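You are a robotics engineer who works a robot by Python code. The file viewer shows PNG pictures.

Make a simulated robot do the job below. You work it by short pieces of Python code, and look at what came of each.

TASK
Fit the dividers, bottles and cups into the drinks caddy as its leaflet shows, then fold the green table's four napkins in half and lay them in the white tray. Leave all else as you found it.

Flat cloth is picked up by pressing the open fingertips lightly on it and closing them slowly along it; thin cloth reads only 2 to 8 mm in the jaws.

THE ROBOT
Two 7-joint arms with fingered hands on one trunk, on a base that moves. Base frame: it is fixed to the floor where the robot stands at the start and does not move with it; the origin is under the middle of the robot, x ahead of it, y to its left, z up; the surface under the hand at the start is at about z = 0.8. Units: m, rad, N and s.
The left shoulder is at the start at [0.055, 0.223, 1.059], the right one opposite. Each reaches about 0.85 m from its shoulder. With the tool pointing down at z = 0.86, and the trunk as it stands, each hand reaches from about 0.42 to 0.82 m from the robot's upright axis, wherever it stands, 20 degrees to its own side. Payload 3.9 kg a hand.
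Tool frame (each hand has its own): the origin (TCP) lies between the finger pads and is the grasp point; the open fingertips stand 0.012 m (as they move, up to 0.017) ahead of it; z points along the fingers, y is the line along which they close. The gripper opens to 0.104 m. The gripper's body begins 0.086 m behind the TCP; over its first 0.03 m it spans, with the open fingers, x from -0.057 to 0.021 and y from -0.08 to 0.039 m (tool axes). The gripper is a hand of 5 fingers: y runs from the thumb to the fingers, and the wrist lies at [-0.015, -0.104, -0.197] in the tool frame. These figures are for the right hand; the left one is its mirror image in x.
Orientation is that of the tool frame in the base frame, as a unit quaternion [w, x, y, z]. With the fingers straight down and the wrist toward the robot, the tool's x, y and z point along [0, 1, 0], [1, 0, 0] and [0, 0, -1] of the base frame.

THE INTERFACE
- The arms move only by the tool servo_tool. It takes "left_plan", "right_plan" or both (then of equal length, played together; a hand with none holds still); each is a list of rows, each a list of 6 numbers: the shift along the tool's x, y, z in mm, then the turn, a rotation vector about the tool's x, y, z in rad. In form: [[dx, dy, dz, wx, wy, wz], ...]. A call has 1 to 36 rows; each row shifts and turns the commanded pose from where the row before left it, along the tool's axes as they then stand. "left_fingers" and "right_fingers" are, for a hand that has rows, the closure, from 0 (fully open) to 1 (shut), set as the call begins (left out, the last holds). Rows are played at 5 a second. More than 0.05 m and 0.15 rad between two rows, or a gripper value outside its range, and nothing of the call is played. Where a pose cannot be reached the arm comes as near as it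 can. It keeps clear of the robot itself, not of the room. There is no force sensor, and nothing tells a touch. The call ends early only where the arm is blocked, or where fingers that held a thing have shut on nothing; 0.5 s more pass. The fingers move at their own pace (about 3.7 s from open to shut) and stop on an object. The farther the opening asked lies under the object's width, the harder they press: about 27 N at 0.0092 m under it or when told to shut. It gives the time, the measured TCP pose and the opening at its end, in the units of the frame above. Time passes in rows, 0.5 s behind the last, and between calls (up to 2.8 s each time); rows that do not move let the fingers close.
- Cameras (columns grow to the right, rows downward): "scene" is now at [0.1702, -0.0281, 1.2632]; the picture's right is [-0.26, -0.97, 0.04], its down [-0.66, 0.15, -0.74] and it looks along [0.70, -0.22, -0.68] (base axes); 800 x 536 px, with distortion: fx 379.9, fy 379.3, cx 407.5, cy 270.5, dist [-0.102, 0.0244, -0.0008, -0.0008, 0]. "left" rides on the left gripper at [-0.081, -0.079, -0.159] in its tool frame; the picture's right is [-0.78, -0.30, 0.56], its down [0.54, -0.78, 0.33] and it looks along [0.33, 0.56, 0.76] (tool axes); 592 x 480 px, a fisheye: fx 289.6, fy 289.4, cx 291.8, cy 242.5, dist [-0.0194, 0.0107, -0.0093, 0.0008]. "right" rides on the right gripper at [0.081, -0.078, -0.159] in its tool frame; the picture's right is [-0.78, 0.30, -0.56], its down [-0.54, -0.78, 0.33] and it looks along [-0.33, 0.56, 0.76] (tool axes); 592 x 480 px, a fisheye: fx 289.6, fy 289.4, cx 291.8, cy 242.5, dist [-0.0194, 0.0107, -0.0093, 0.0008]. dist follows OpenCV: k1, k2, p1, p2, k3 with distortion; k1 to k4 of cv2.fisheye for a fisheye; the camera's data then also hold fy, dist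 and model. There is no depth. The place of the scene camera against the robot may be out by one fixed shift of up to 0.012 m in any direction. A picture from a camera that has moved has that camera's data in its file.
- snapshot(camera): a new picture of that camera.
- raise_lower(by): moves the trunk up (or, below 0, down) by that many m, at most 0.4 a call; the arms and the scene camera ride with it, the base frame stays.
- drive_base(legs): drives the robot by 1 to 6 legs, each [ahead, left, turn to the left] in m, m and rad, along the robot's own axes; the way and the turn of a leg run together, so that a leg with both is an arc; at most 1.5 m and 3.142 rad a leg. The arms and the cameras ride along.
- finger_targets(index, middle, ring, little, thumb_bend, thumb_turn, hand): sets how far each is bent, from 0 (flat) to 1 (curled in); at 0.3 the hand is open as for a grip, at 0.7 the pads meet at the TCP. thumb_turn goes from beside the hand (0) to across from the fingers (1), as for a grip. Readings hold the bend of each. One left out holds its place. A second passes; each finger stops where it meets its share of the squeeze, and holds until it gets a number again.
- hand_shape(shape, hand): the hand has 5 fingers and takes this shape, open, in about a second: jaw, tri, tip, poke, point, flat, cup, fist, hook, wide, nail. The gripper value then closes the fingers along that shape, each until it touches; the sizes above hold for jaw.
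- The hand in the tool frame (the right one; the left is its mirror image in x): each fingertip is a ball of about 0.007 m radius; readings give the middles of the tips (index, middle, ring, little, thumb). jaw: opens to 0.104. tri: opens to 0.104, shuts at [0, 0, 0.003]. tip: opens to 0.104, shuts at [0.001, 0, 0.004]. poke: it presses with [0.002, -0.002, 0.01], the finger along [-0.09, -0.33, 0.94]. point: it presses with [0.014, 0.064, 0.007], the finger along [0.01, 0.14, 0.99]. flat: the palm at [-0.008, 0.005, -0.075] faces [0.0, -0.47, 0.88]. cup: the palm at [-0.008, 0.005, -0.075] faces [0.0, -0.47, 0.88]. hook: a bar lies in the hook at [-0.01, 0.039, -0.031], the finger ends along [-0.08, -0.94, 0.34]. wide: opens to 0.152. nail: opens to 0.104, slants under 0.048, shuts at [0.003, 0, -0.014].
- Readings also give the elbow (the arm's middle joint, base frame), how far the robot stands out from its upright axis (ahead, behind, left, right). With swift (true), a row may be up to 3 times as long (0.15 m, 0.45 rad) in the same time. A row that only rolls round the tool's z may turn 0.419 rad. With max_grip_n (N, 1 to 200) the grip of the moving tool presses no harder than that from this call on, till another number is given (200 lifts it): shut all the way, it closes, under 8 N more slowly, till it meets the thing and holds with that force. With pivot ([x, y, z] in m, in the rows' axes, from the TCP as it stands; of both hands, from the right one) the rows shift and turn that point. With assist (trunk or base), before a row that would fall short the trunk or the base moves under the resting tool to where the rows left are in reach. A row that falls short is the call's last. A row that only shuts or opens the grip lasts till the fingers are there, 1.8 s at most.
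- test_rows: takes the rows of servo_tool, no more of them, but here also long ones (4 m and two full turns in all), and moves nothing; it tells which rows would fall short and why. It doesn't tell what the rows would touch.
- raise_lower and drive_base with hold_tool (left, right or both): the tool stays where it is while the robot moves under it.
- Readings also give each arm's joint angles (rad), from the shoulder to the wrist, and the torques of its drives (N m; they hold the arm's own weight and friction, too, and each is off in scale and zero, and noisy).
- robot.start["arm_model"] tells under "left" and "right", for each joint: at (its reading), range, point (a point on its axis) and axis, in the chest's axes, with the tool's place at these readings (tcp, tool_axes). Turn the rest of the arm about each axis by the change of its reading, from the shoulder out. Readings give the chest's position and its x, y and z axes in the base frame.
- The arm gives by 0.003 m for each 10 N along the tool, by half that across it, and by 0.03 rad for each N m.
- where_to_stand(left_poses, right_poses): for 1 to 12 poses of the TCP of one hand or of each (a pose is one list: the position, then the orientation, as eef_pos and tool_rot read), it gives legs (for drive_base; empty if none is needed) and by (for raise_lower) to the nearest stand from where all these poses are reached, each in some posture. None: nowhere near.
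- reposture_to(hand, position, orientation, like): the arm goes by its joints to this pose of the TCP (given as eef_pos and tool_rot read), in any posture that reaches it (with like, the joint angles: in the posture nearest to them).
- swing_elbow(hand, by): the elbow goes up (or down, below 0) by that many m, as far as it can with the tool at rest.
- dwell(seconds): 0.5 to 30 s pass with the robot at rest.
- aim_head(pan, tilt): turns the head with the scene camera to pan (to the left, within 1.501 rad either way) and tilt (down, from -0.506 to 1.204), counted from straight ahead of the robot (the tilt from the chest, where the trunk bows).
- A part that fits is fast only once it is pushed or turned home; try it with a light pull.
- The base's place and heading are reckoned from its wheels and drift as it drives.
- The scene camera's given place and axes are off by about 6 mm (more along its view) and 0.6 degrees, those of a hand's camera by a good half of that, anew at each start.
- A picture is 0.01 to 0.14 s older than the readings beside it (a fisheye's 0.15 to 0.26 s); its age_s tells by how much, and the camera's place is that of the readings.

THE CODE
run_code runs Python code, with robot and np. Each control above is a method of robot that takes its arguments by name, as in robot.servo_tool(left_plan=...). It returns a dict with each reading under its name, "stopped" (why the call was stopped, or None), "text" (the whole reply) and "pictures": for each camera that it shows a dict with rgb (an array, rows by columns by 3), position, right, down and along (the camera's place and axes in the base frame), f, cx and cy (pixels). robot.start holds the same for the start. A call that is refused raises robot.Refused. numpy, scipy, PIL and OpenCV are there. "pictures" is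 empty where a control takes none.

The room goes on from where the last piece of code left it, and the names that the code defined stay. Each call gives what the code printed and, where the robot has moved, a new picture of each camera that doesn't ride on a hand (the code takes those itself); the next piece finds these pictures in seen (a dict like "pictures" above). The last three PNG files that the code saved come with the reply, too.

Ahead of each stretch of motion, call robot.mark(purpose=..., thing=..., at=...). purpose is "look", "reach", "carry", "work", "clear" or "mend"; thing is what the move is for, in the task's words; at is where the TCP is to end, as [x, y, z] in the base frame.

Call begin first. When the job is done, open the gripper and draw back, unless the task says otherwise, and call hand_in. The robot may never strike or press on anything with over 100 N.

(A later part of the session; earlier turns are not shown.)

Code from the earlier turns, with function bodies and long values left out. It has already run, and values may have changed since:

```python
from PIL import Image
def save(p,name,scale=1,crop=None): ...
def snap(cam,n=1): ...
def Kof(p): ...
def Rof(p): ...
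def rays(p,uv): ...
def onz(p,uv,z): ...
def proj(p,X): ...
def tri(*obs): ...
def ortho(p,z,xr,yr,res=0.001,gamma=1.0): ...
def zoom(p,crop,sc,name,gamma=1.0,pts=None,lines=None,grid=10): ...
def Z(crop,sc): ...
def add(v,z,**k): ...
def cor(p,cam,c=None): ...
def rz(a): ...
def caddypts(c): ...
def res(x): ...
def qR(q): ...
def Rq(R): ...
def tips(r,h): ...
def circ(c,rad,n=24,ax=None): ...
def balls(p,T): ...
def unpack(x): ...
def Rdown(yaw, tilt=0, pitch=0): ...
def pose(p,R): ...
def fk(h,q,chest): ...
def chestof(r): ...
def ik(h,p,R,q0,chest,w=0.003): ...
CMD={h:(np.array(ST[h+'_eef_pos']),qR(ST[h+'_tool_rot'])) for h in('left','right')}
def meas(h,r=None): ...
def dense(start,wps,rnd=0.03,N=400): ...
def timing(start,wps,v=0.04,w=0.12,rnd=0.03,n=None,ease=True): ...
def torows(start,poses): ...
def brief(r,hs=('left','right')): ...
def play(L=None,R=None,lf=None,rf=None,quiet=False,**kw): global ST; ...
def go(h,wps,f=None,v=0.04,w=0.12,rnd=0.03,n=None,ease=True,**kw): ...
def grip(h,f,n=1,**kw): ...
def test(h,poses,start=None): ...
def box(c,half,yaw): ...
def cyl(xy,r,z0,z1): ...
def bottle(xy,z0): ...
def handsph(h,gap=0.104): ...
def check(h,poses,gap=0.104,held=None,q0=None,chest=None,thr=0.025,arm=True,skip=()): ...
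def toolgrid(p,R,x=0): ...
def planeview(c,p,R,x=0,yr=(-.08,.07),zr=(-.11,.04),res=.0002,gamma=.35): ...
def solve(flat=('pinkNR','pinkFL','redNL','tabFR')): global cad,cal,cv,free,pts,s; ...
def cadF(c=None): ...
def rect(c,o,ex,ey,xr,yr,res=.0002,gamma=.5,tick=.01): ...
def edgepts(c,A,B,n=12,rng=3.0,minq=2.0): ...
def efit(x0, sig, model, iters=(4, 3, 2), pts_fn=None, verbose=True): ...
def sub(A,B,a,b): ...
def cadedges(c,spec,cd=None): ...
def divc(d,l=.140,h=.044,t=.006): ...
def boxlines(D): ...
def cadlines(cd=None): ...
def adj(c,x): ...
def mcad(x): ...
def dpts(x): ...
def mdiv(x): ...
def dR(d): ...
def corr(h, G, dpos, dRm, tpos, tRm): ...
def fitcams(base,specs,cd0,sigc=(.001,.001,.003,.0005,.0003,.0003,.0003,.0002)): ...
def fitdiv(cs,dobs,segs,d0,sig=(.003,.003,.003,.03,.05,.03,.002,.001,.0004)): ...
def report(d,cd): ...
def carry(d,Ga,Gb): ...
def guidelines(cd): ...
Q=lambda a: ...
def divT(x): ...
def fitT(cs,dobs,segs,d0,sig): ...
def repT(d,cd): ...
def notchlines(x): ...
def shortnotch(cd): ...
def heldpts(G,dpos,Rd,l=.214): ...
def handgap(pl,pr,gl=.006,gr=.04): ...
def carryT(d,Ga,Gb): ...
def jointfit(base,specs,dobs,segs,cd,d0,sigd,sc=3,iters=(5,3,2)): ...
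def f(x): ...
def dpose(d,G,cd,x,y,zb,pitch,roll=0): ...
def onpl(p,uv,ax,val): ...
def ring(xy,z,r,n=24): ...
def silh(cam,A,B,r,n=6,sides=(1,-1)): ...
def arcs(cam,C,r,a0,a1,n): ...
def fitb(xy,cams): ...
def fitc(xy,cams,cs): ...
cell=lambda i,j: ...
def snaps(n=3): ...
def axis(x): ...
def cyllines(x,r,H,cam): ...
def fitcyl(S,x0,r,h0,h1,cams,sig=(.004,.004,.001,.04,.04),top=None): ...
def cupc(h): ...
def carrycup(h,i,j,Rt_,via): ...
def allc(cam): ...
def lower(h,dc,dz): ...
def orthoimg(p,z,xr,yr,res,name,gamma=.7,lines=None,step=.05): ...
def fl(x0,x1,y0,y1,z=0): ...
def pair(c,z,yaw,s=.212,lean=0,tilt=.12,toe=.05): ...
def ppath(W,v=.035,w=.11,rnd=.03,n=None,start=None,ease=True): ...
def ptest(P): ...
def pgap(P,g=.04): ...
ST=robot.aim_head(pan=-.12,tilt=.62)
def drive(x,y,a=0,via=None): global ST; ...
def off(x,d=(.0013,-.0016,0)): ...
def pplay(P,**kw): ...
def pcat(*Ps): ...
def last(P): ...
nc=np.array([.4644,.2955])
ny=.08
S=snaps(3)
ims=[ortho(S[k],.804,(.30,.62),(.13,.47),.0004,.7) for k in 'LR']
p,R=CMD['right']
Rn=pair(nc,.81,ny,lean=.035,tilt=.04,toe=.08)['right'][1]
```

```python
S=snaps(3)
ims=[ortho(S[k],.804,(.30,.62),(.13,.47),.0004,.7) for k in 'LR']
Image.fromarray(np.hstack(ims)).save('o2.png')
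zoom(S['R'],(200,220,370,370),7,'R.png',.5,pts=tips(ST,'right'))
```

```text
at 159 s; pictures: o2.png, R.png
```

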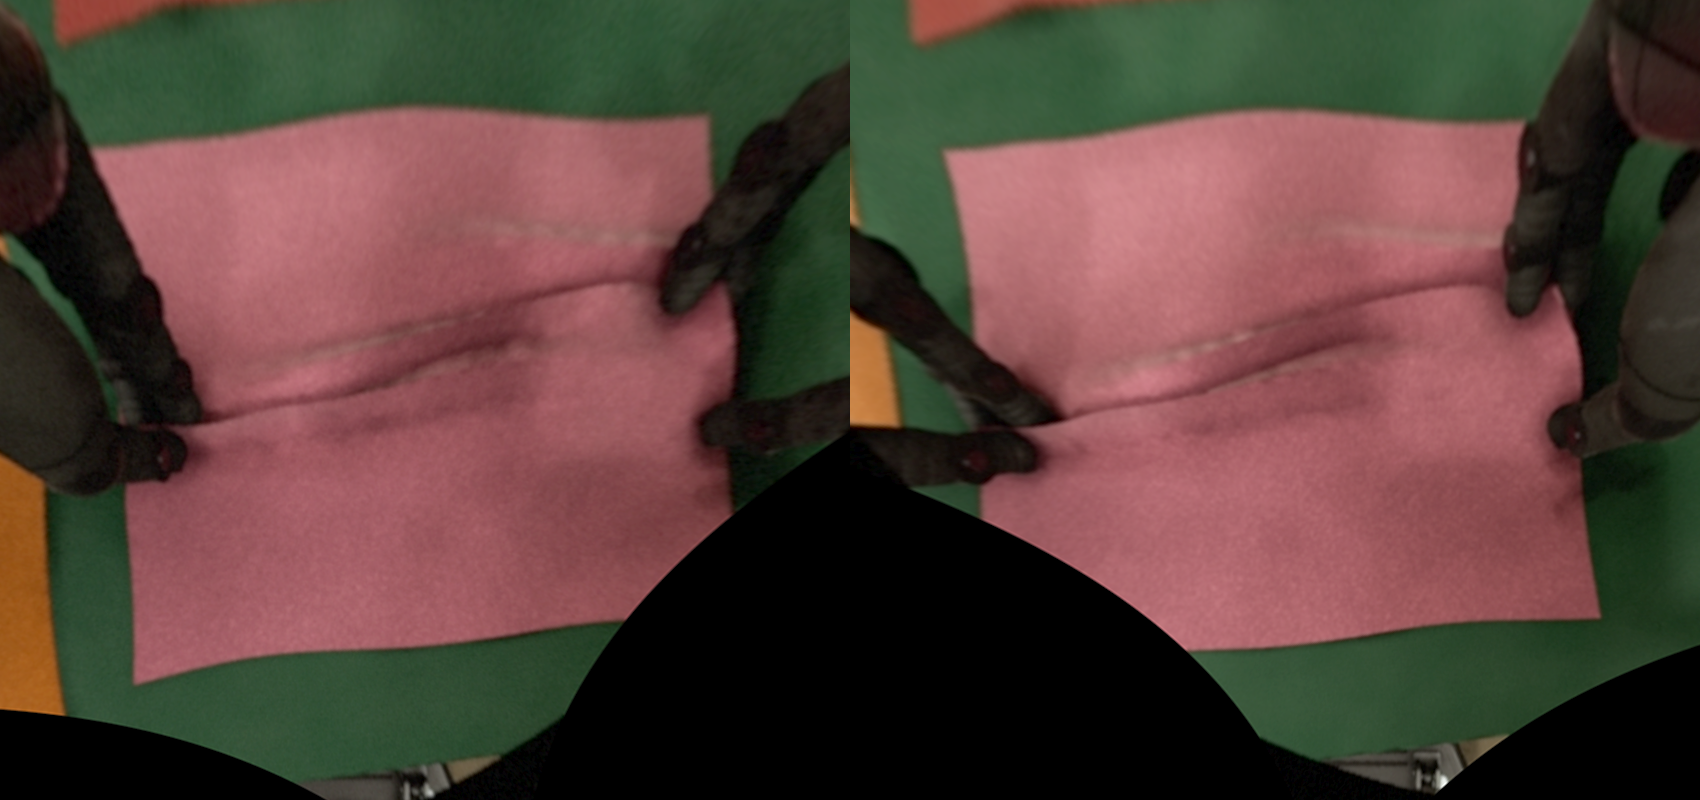

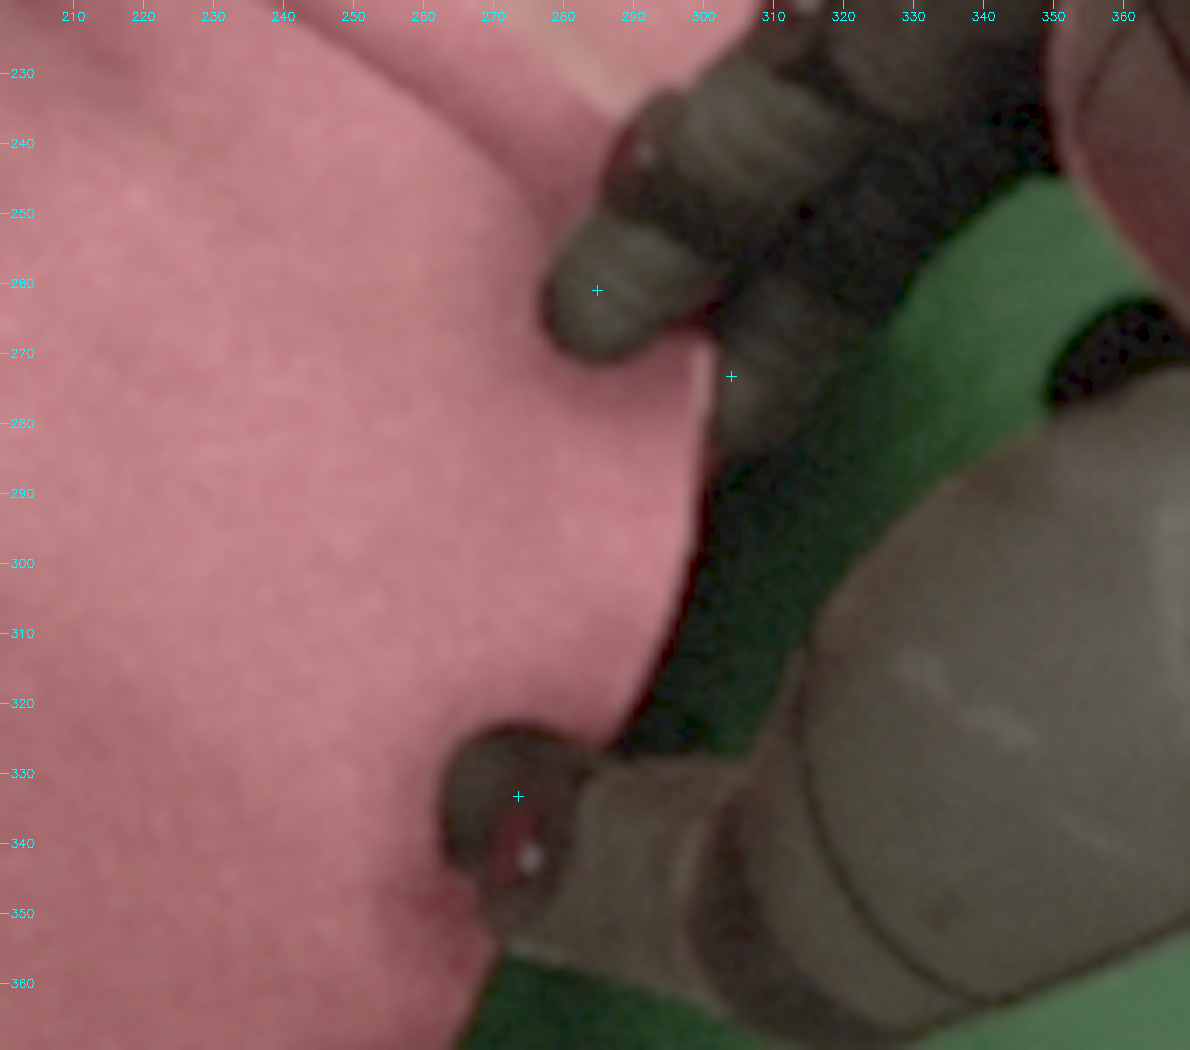

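```python
p,R=CMD['right']
robot.mark(purpose='mend',thing='pink napkin',at=[float(x) for x in p+[-.04,0,0]])
go('right',[(p+[-.04,.002,.0005],R)],n=7)
print(np.round(tips(ST,'right')[[0,1,4]],4).tolist(),ST['right_fingertips'])
```

```text
right pos [0.4353 0.1926 0.8122] err mm [1.1 2.4 3.2] rot err [-0.001 -0.004  0.005] gap 0.0293 elbow [0.249, -0.091, 1.167] 
   q [-0.855, 2.318, 0.71, 2.327, 0.721, -0.878, 1.698] tq [10.1, 3.27, 4.56, 0.27, -0.34, 0.14, 0.05]
[[0.4551, 0.2038, 0.8095], [0.4581, 0.1882, 0.8087], [0.4179, 0.1893, 0.8093]] [[0.0077, 0.0213, 0.0038], [-0.0082, 0.0216, 0.004], [-0.0244, -0.0068, -0.0593], [-0.0368, -0.0071, -0.0652], [-0.0005, -0.0178, 0.0022]]
at 161 s; pictures: scene
```

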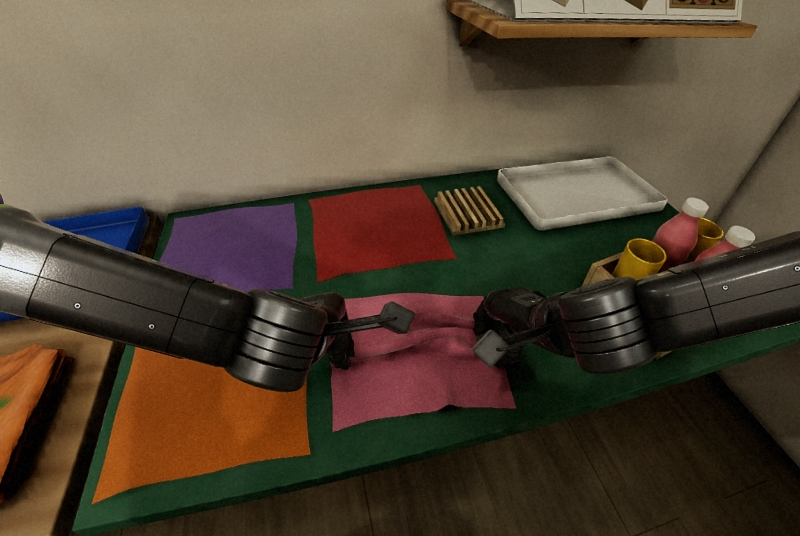

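```python
S=snaps(3)
ims=[ortho(S[k],.804,(.30,.62),(.13,.47),.0004,.7) for k in 'LR']
Image.fromarray(np.hstack(ims)).save('o2.png')
zoom(S['R'],(200,190,370,370),6,'R.png',.5,pts=tips(ST,'right'))
orthoimg(S['P'],.804,(.30,.62),(.13,.47),.0004,'o1.png',step=.02)
```

```text
at 161 s; pictures: o2.png, R.png, o1.png
```

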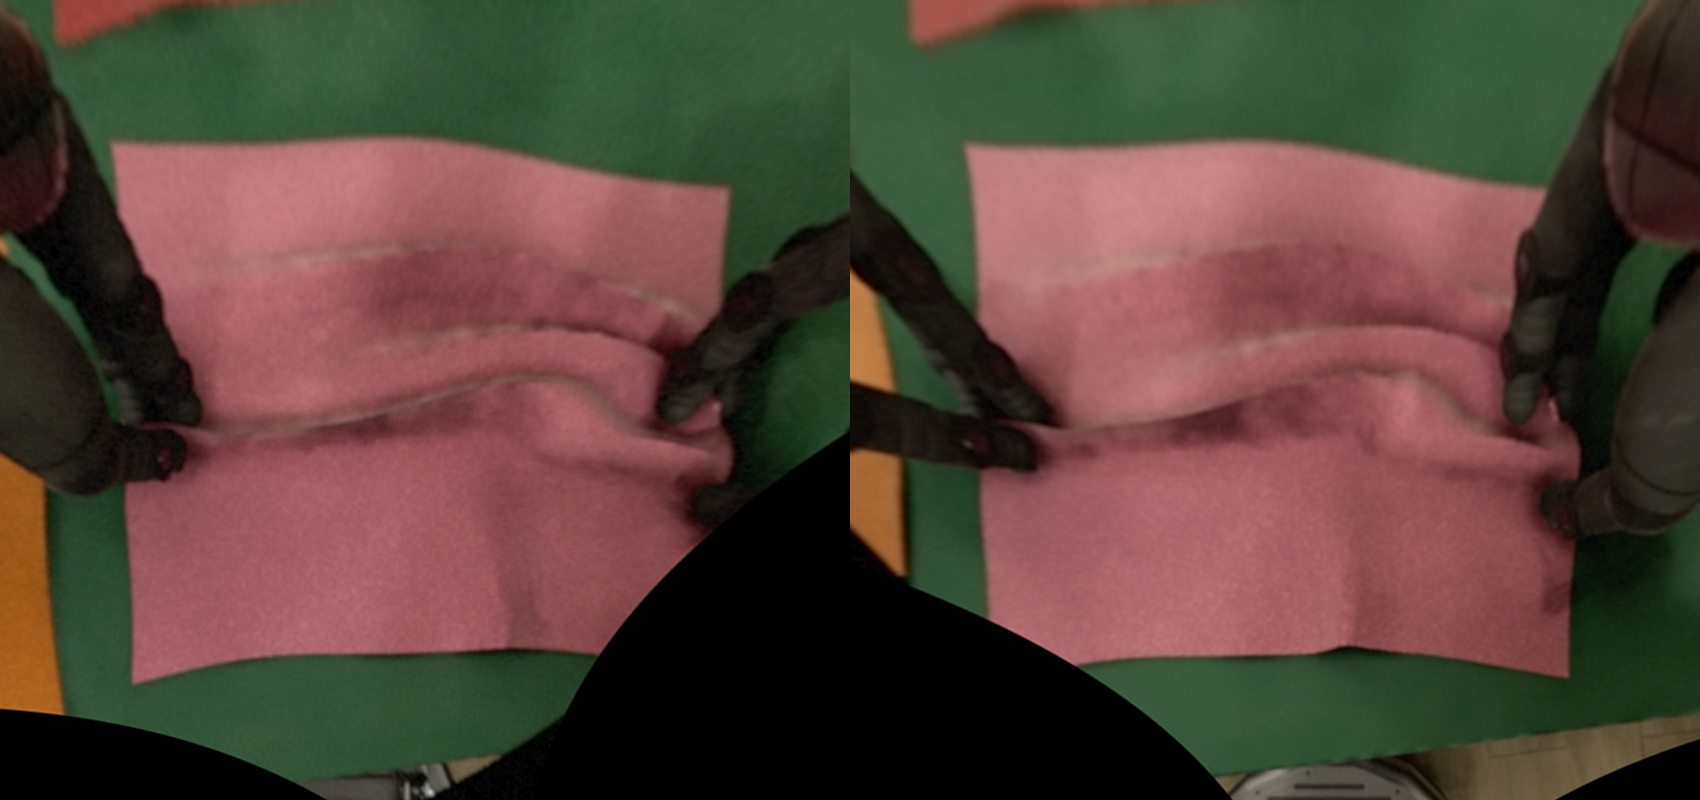

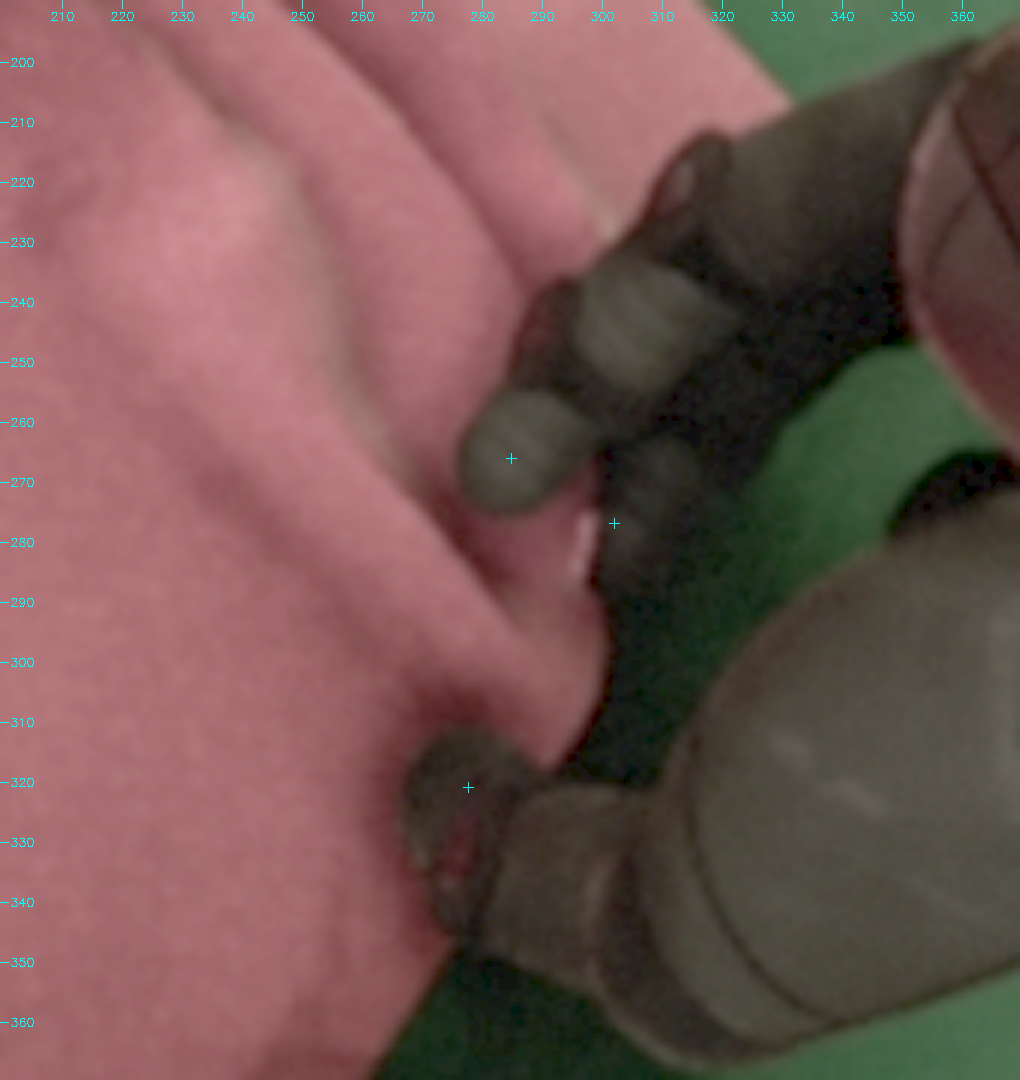

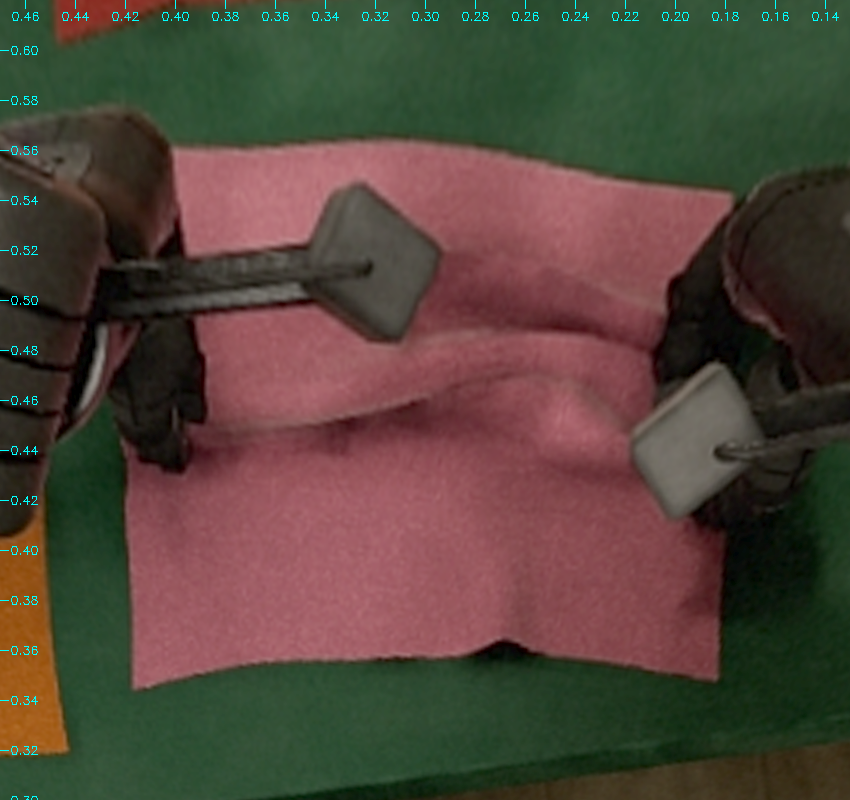

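```python
p,R=CMD['right']
Rn=pair(nc,.81,ny,lean=.015,tilt=.05,toe=.08)['right'][1]
a=np.array([.528,.197,.8092])
robot.mark(purpose='mend',thing='pink napkin',at=[float(x) for x in a+[.055,-.004,0]])
play(R=[(p+[0,0,.012],R),(p+[0,0,.03],R)],quiet=True)
ps=timing(CMD['right'],[(a+[0,0,.03],Rn),(a+[0,0,.004],Rn)],v=.02,rnd=.015)+[(a,Rn)]
print(min(handgap(CMD['left'],x,.01,.03)[0] for x in ps))
play(R=ps,rf=.9)
go('right',[(a+[.055,-.004,0],Rn)],n=8)
print(np.round(tips(ST,'right')[[0,1,4]],4).tolist(),ST['right_fingertips'])
```

```text
0.0251
right pos [0.528  0.1994 0.8127] err mm [0.  2.4 3.5] rot err [-0.007 -0.004  0.005] gap 0.0103 elbow [0.282, -0.059, 1.164] 
   q [-0.935, 2.447, 0.785, 1.969, 0.967, -0.709, 1.456] tq [13.62, 2.82, 5.21, -1.8, -0.39, 0.16, -0.03]
right pos [0.5825 0.1956 0.8125] err mm [-0.5  2.6  3.3] rot err [-0.009  0.     0.005] gap 0.0114 elbow [0.301, -0.034, 1.164] 
   q [-0.965, 2.539, 0.768, 1.738, 1.148, -0.597, 1.278] tq [15.26, 1.22, 4.97, -3.02, -0.67, 0.06, -0.03]
[[0.5933, 0.2059, 0.8086], [0.596, 0.1886, 0.8088], [0.5692, 0.1937, 0.8088]] [[0.0082, 0.0123, 0.0044], [-0.0093, 0.0121, 0.0035], [-0.025, -0.0069, -0.0555], [-0.0365, -0.0086, -0.0613], [0.0002, -0.0135, 0.0035]]
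at 167 s; pictures: scene
```

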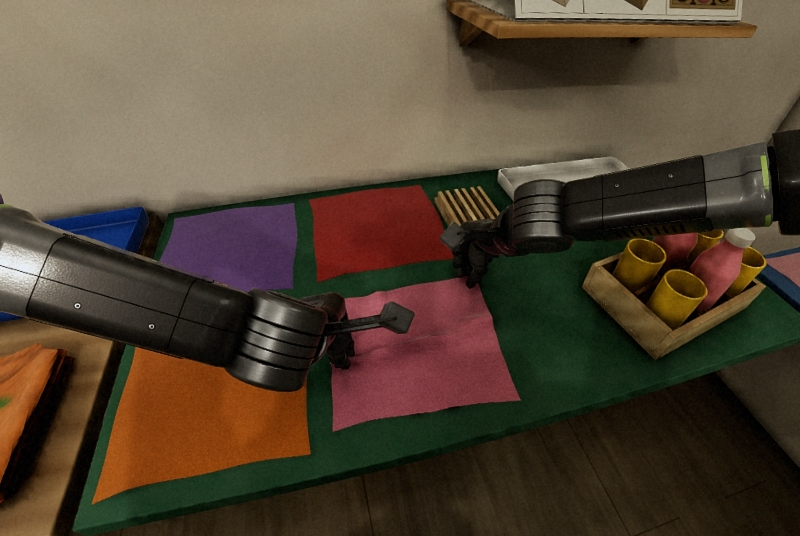

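```python
def napview(xr,yr,res=.0004):
    global S
    S=snaps(3)
    ims=[ortho(S[k],.804,xr,yr,res,.7) for k in 'LR']
    Image.fromarray(np.hstack(ims)).save('o2.png')
    orthoimg(S['P'],.804,xr,yr,res,'o1.png',step=.02)
napview((.30,.62),(.13,.47))
```

```text
at 167 s; pictures: o2.png, o1.png
```

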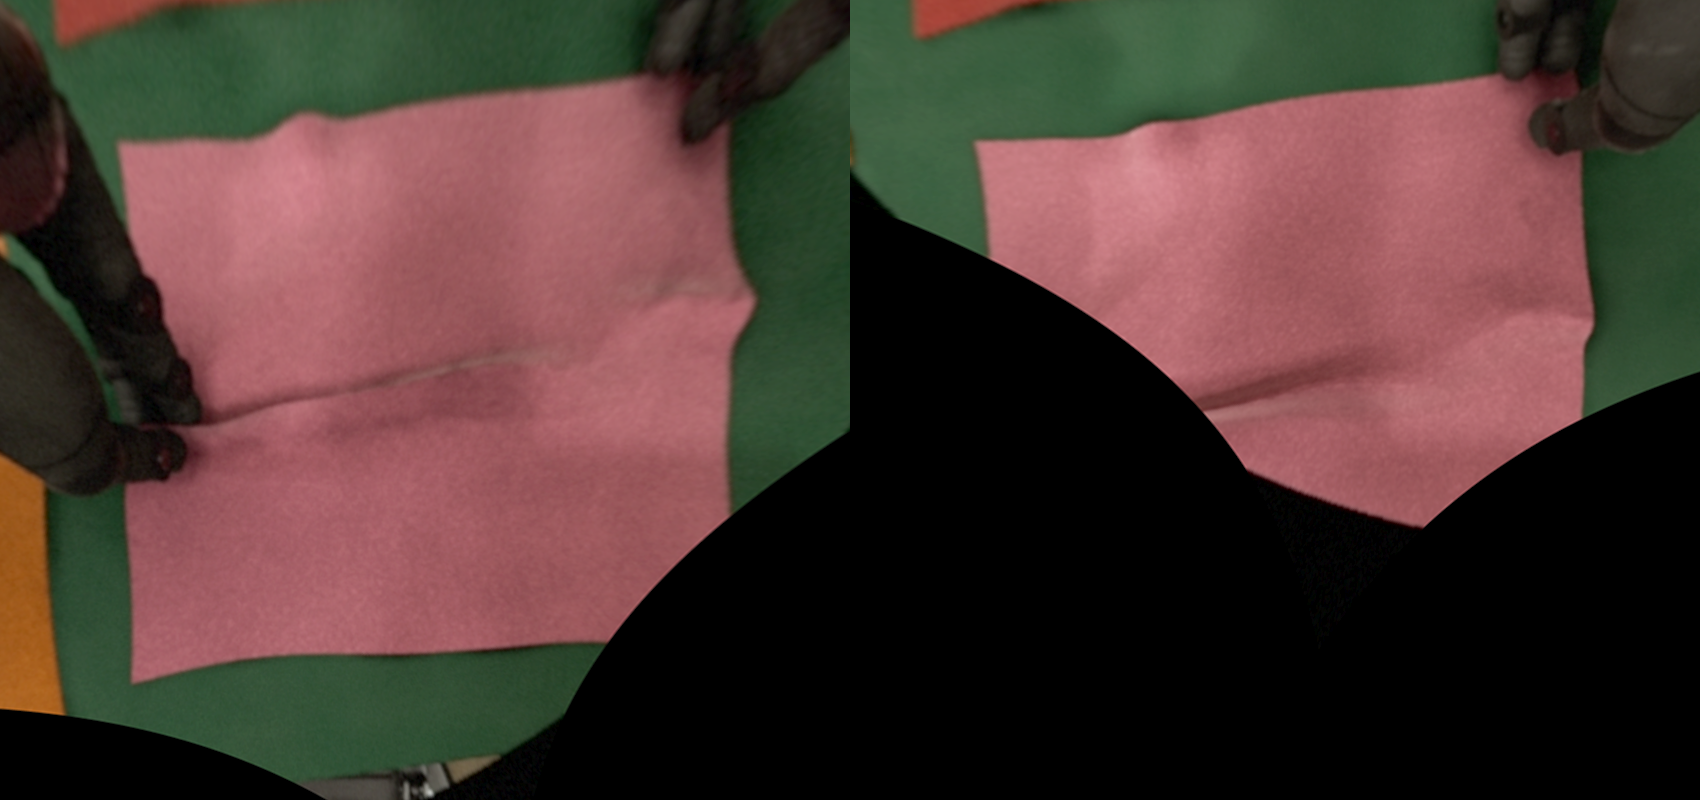

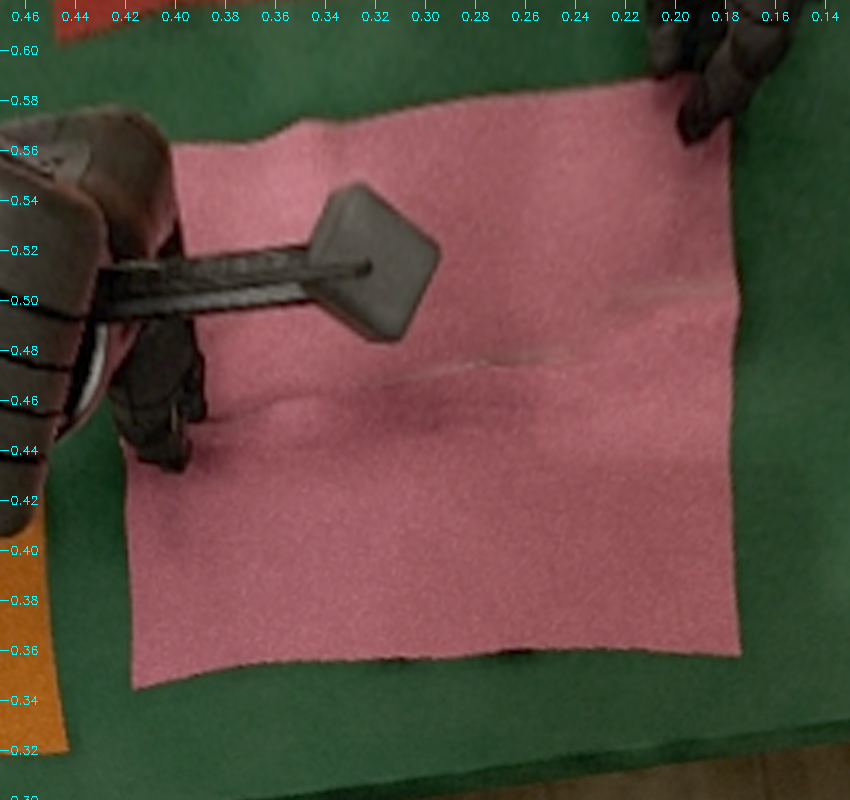

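```python
p,R=CMD['right']
Rn=pair(nc,.81,ny,lean=.04,tilt=.06,toe=.08)['right'][1]
a=np.array([.4795,.196,.8092])
robot.mark(purpose='reach',thing='pink napkin',at=[float(x) for x in a])
play(R=[(p+[0,0,.012],R)],quiet=True)
ps=timing(CMD['right'],[(p+[-.005,0,.035],Rn),(a+[0,0,.035],Rn),(a+[0,0,.004],Rn)],v=.022,rnd=.015)+[(a,Rn)]
print(min(handgap(CMD['left'],x,.01,.03)[0] for x in ps))
play(R=ps,rf=.615)
print(np.round(tips(ST,'right')[[0,1,4]],4).tolist(),ST['right_fingertips'])
```

```text
0.0217
right pos [0.4793 0.1982 0.8133] err mm [-0.2  2.2  4.1] rot err [-0.003  0.001  0.004] gap 0.0403 elbow [0.262, -0.08, 1.163] 
   q [-0.902, 2.361, 0.761, 2.166, 0.812, -0.791, 1.604] tq [10.85, 2.55, 4.16, -1.02, -0.47, 0.11, -0.05]
[[0.5049, 0.2109, 0.8105], [0.5076, 0.1949, 0.8099], [0.4516, 0.1938, 0.8096]] [[0.0081, 0.0272, 0.0043], [-0.0081, 0.0272, 0.004], [-0.025, -0.0069, -0.0555], [-0.0365, -0.0086, -0.0613], [0.0001, -0.0282, 0.0026]]
at 170 s; pictures: scene
```

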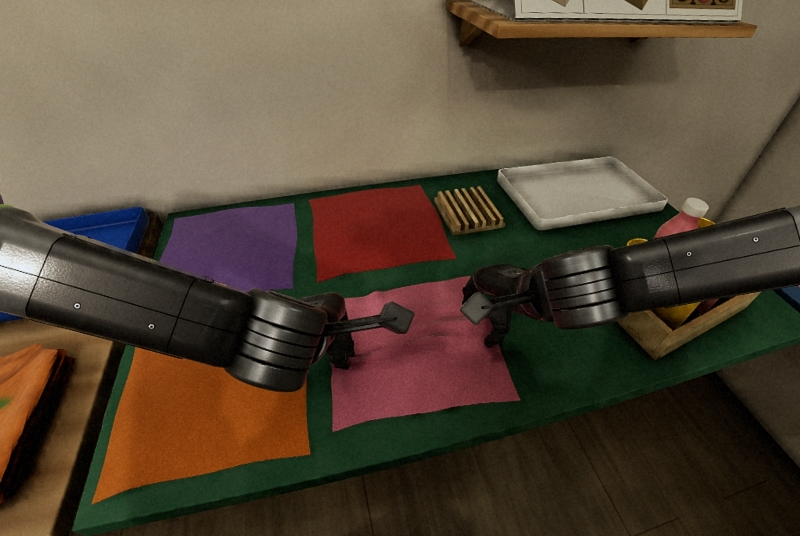

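```python
napview((.30,.62),(.13,.47))
zoom(S['R'],(200,190,370,370),6,'R.png',.5,pts=tips(ST,'right'))
```

```text
at 170 s; pictures: o2.png, o1.png, R.png
```

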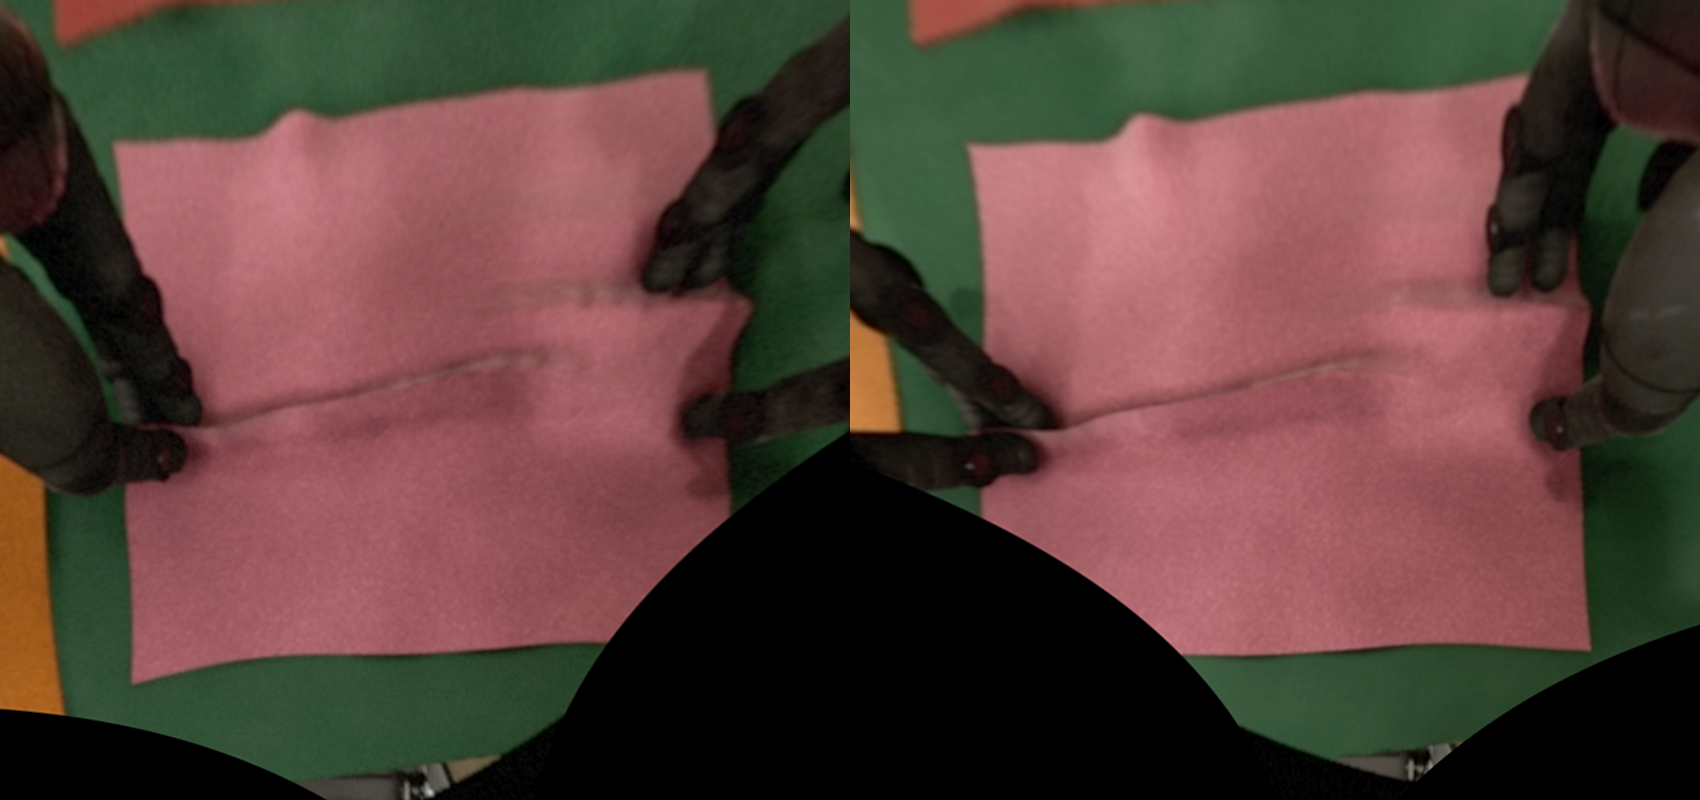

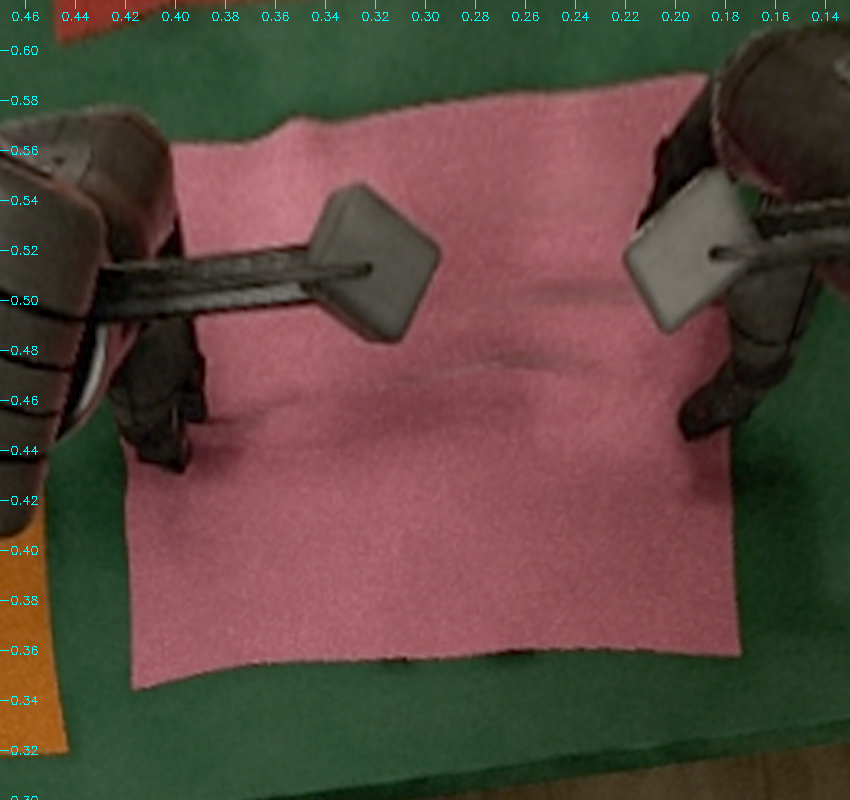

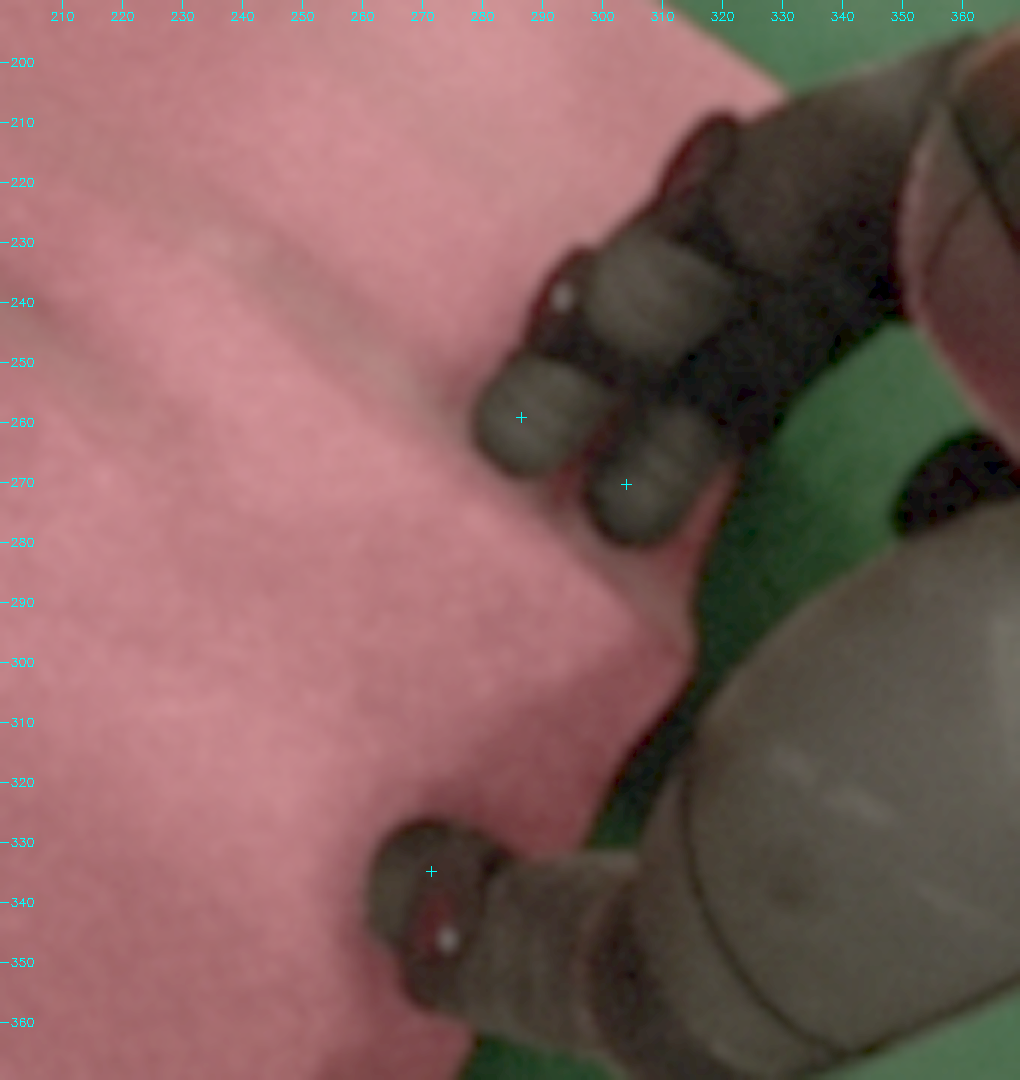

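```python
robot.mark(purpose='work',thing='pink napkin',at=[float(x) for x in CMD['right'][0]])
grip('right',1.0,n=1,max_grip_n=14)
print(np.round(tips(ST,'right')[[0,1,4]],4).tolist(),ST['right_fingertips'])
```

```text
right pos [0.4796 0.1984 0.8124] err mm [0.1 2.4 3.2] rot err [-0.003  0.001  0.004] gap 0.0025 elbow [0.263, -0.08, 1.162] 
   q [-0.904, 2.361, 0.761, 2.166, 0.808, -0.789, 1.606] tq [11.88, 1.91, 4.53, -0.61, -0.44, -0.29, 0.03]
[[0.4755, 0.2047, 0.8101], [0.4792, 0.1882, 0.8099], [0.4654, 0.1959, 0.8098]] [[0.0068, -0.0031, 0.0026], [-0.0101, -0.0022, 0.0019], [-0.0246, -0.0068, -0.0602], [-0.0355, -0.0067, -0.0657], [-0.0002, -0.0145, 0.002]]
at 172 s; pictures: scene
```

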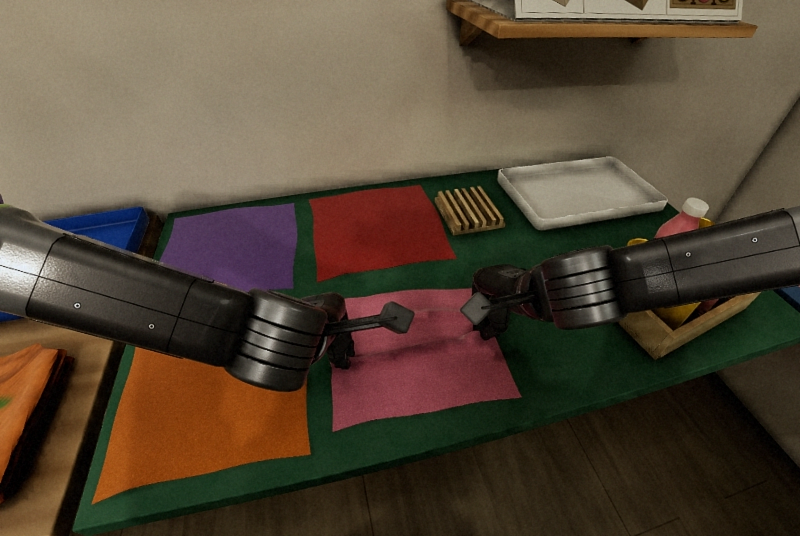

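```python
napview((.30,.62),(.13,.47))
zoom(S['R'],(200,190,370,370),6,'R.png',.5,pts=tips(ST,'right'))
```

```text
at 172 s; pictures: o2.png, o1.png, R.png
```

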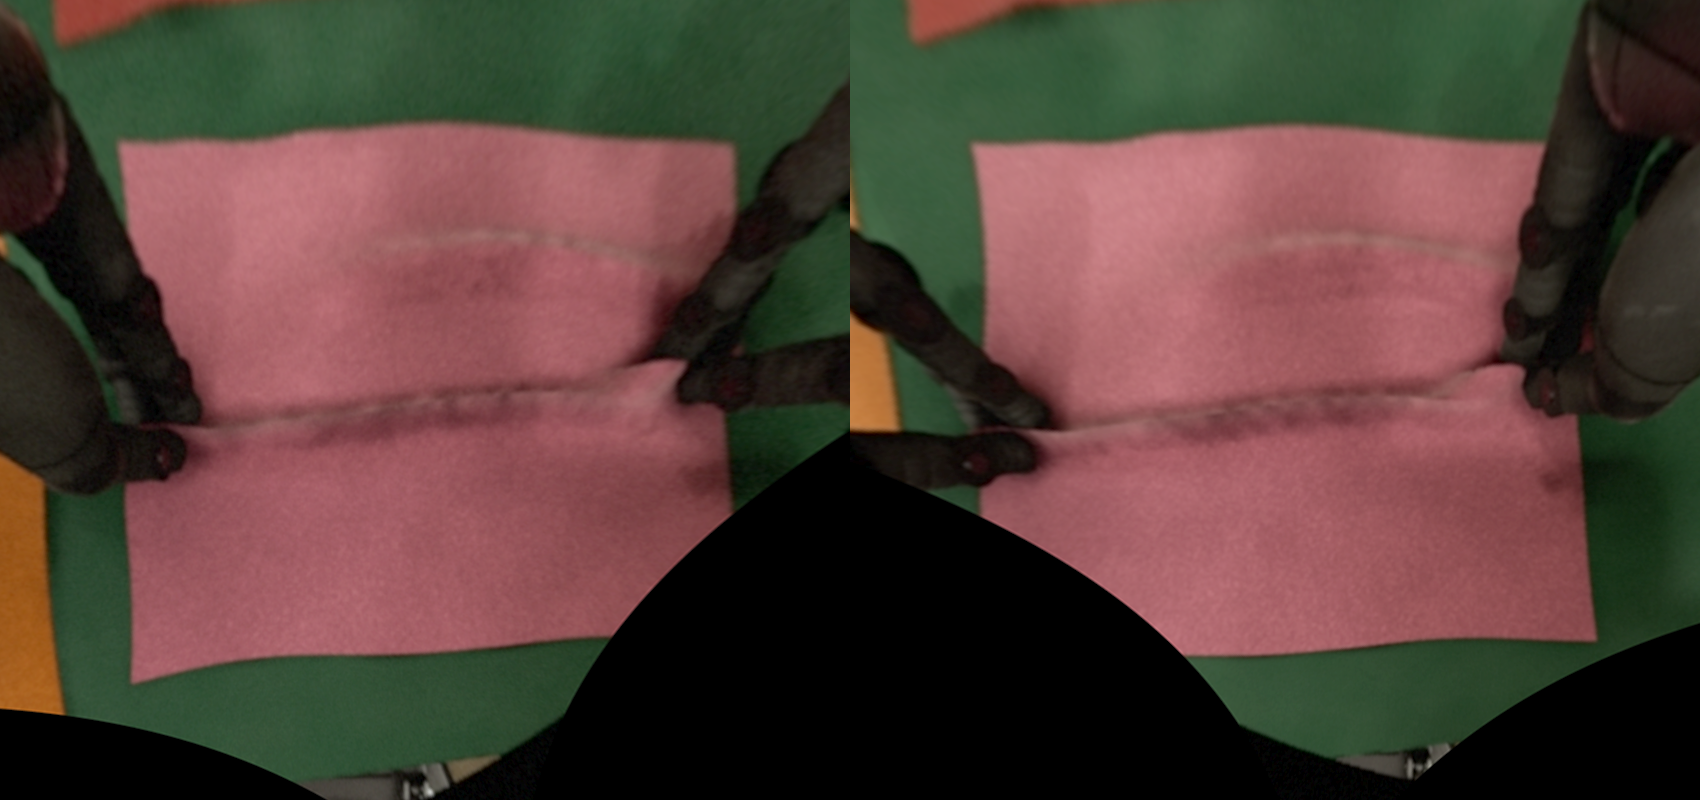

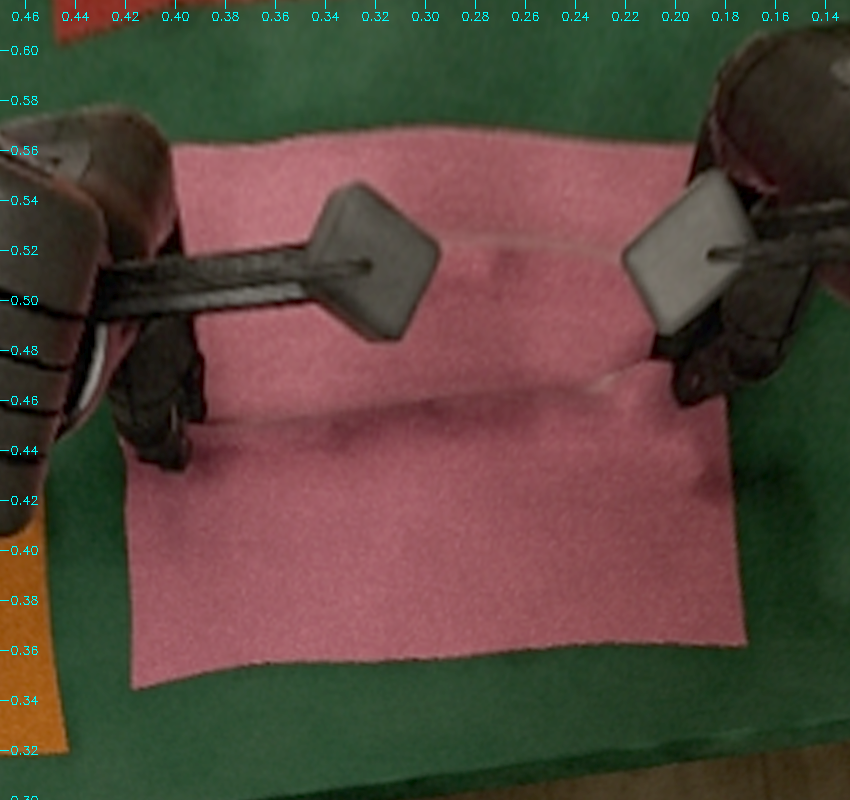

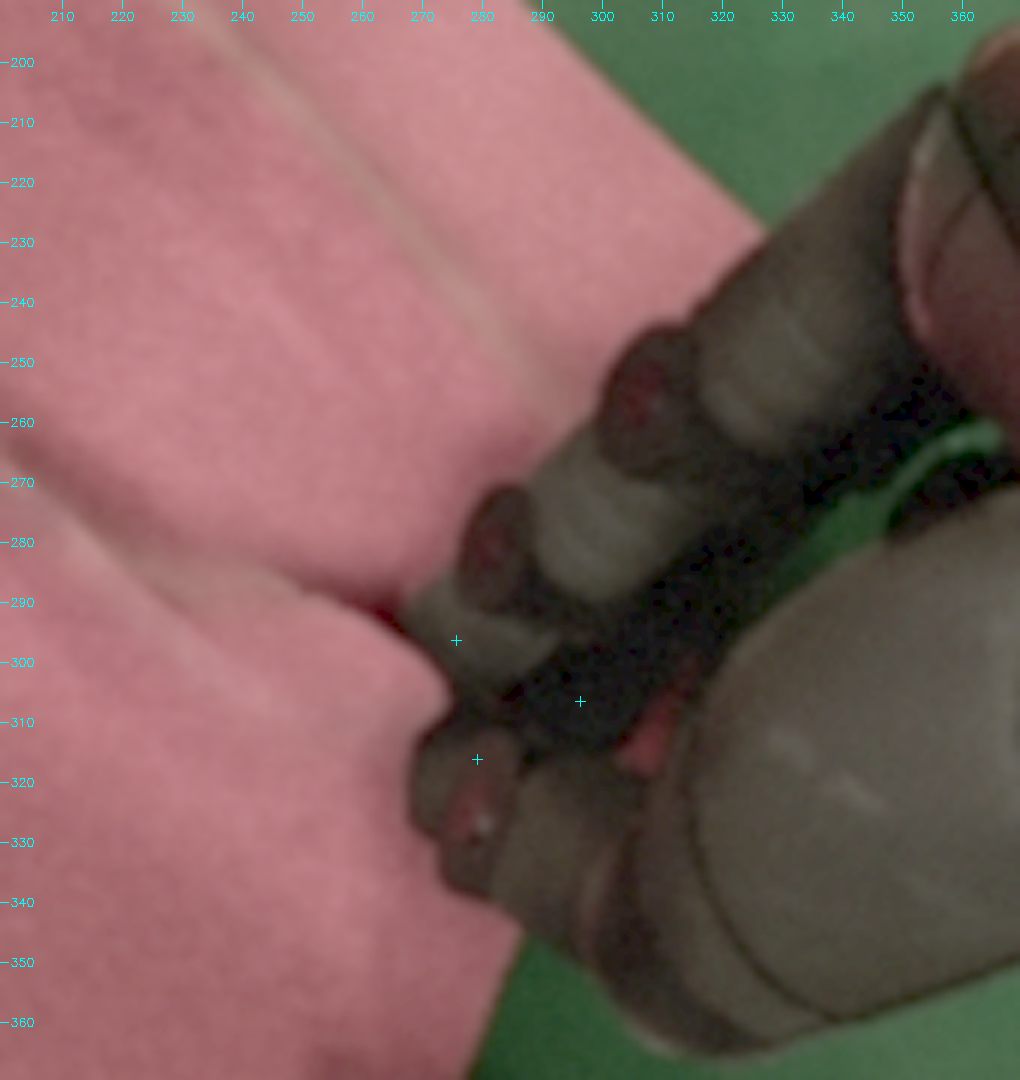

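```python
robot.mark(purpose='work',thing='pink napkin',at=[float(x) for x in CMD['left'][0]+[0,0,.06]])
pplay({h:[(CMD[h][0]+[0,0,z],CMD[h][1]) for z in(.005,.012,.022,.035,.048,.06)] for h in CMD})
print(ST['left_fingertips'],ST['right_fingertips'])
```

```text
left pos [0.4549 0.4028 0.8713] err mm [-2.3  3.2  2.3] rot err [ 0.003  0.005 -0.001] gap 0.0009 elbow [0.315, 0.707, 1.203] 
   q [2.253, 0.428, -2.107, 2.157, 1.077, -1.098, 1.969] tq [15.3, -0.63, 4.21, -1.8, -0.75, -0.31, -0.19]
right pos [0.4792 0.1986 0.872 ] err mm [-0.3  2.6  2.8] rot err [-0.003  0.001  0.004] gap 0.0 elbow [0.239, -0.084, 1.197] 
   q [-0.742, 2.347, 0.782, 2.18, 1.049, -0.801, 1.456] tq [12.16, 3.93, 6.01, -2.23, -0.6, 0.24, 0.03]
[[-0.0089, -0.0006, 0.0029], [0.0096, -0.0014, 0.0033], [0.0248, -0.006, -0.0609], [0.0362, -0.0068, -0.0671], [-0.0013, -0.0161, 0.0033]] [[0.009, -0.001, 0.0026], [-0.0087, -0.0063, -0.0002], [-0.0246, -0.0039, -0.0658], [-0.0373, -0.0055, -0.0702], [0.0006, -0.0098, 0.0004]]
at 174 s; pictures: scene
```

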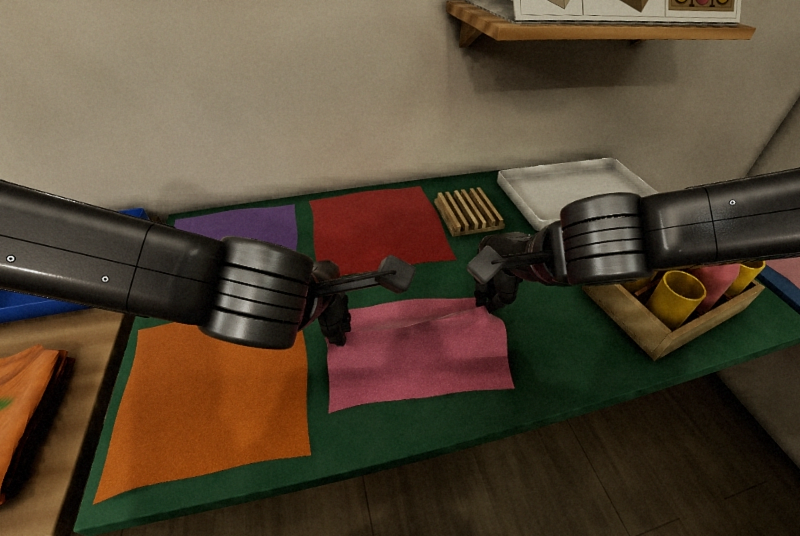

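```python
S=snaps(2)
zoom(S['L'],(180,80,592,480),2.5,'L.png',.6,grid=0) if False else zoom(S['L'],(180,80,592,480),3,'L.png',.6,grid=0)
zoom(S['R'],(0,80,412,480),3,'R.png',.6,grid=0)
zoom(S['P'],(280,220,560,460),4,'P.png',.6,grid=0)
```

```text
at 174 s; pictures: L.png, R.png, P.png
```

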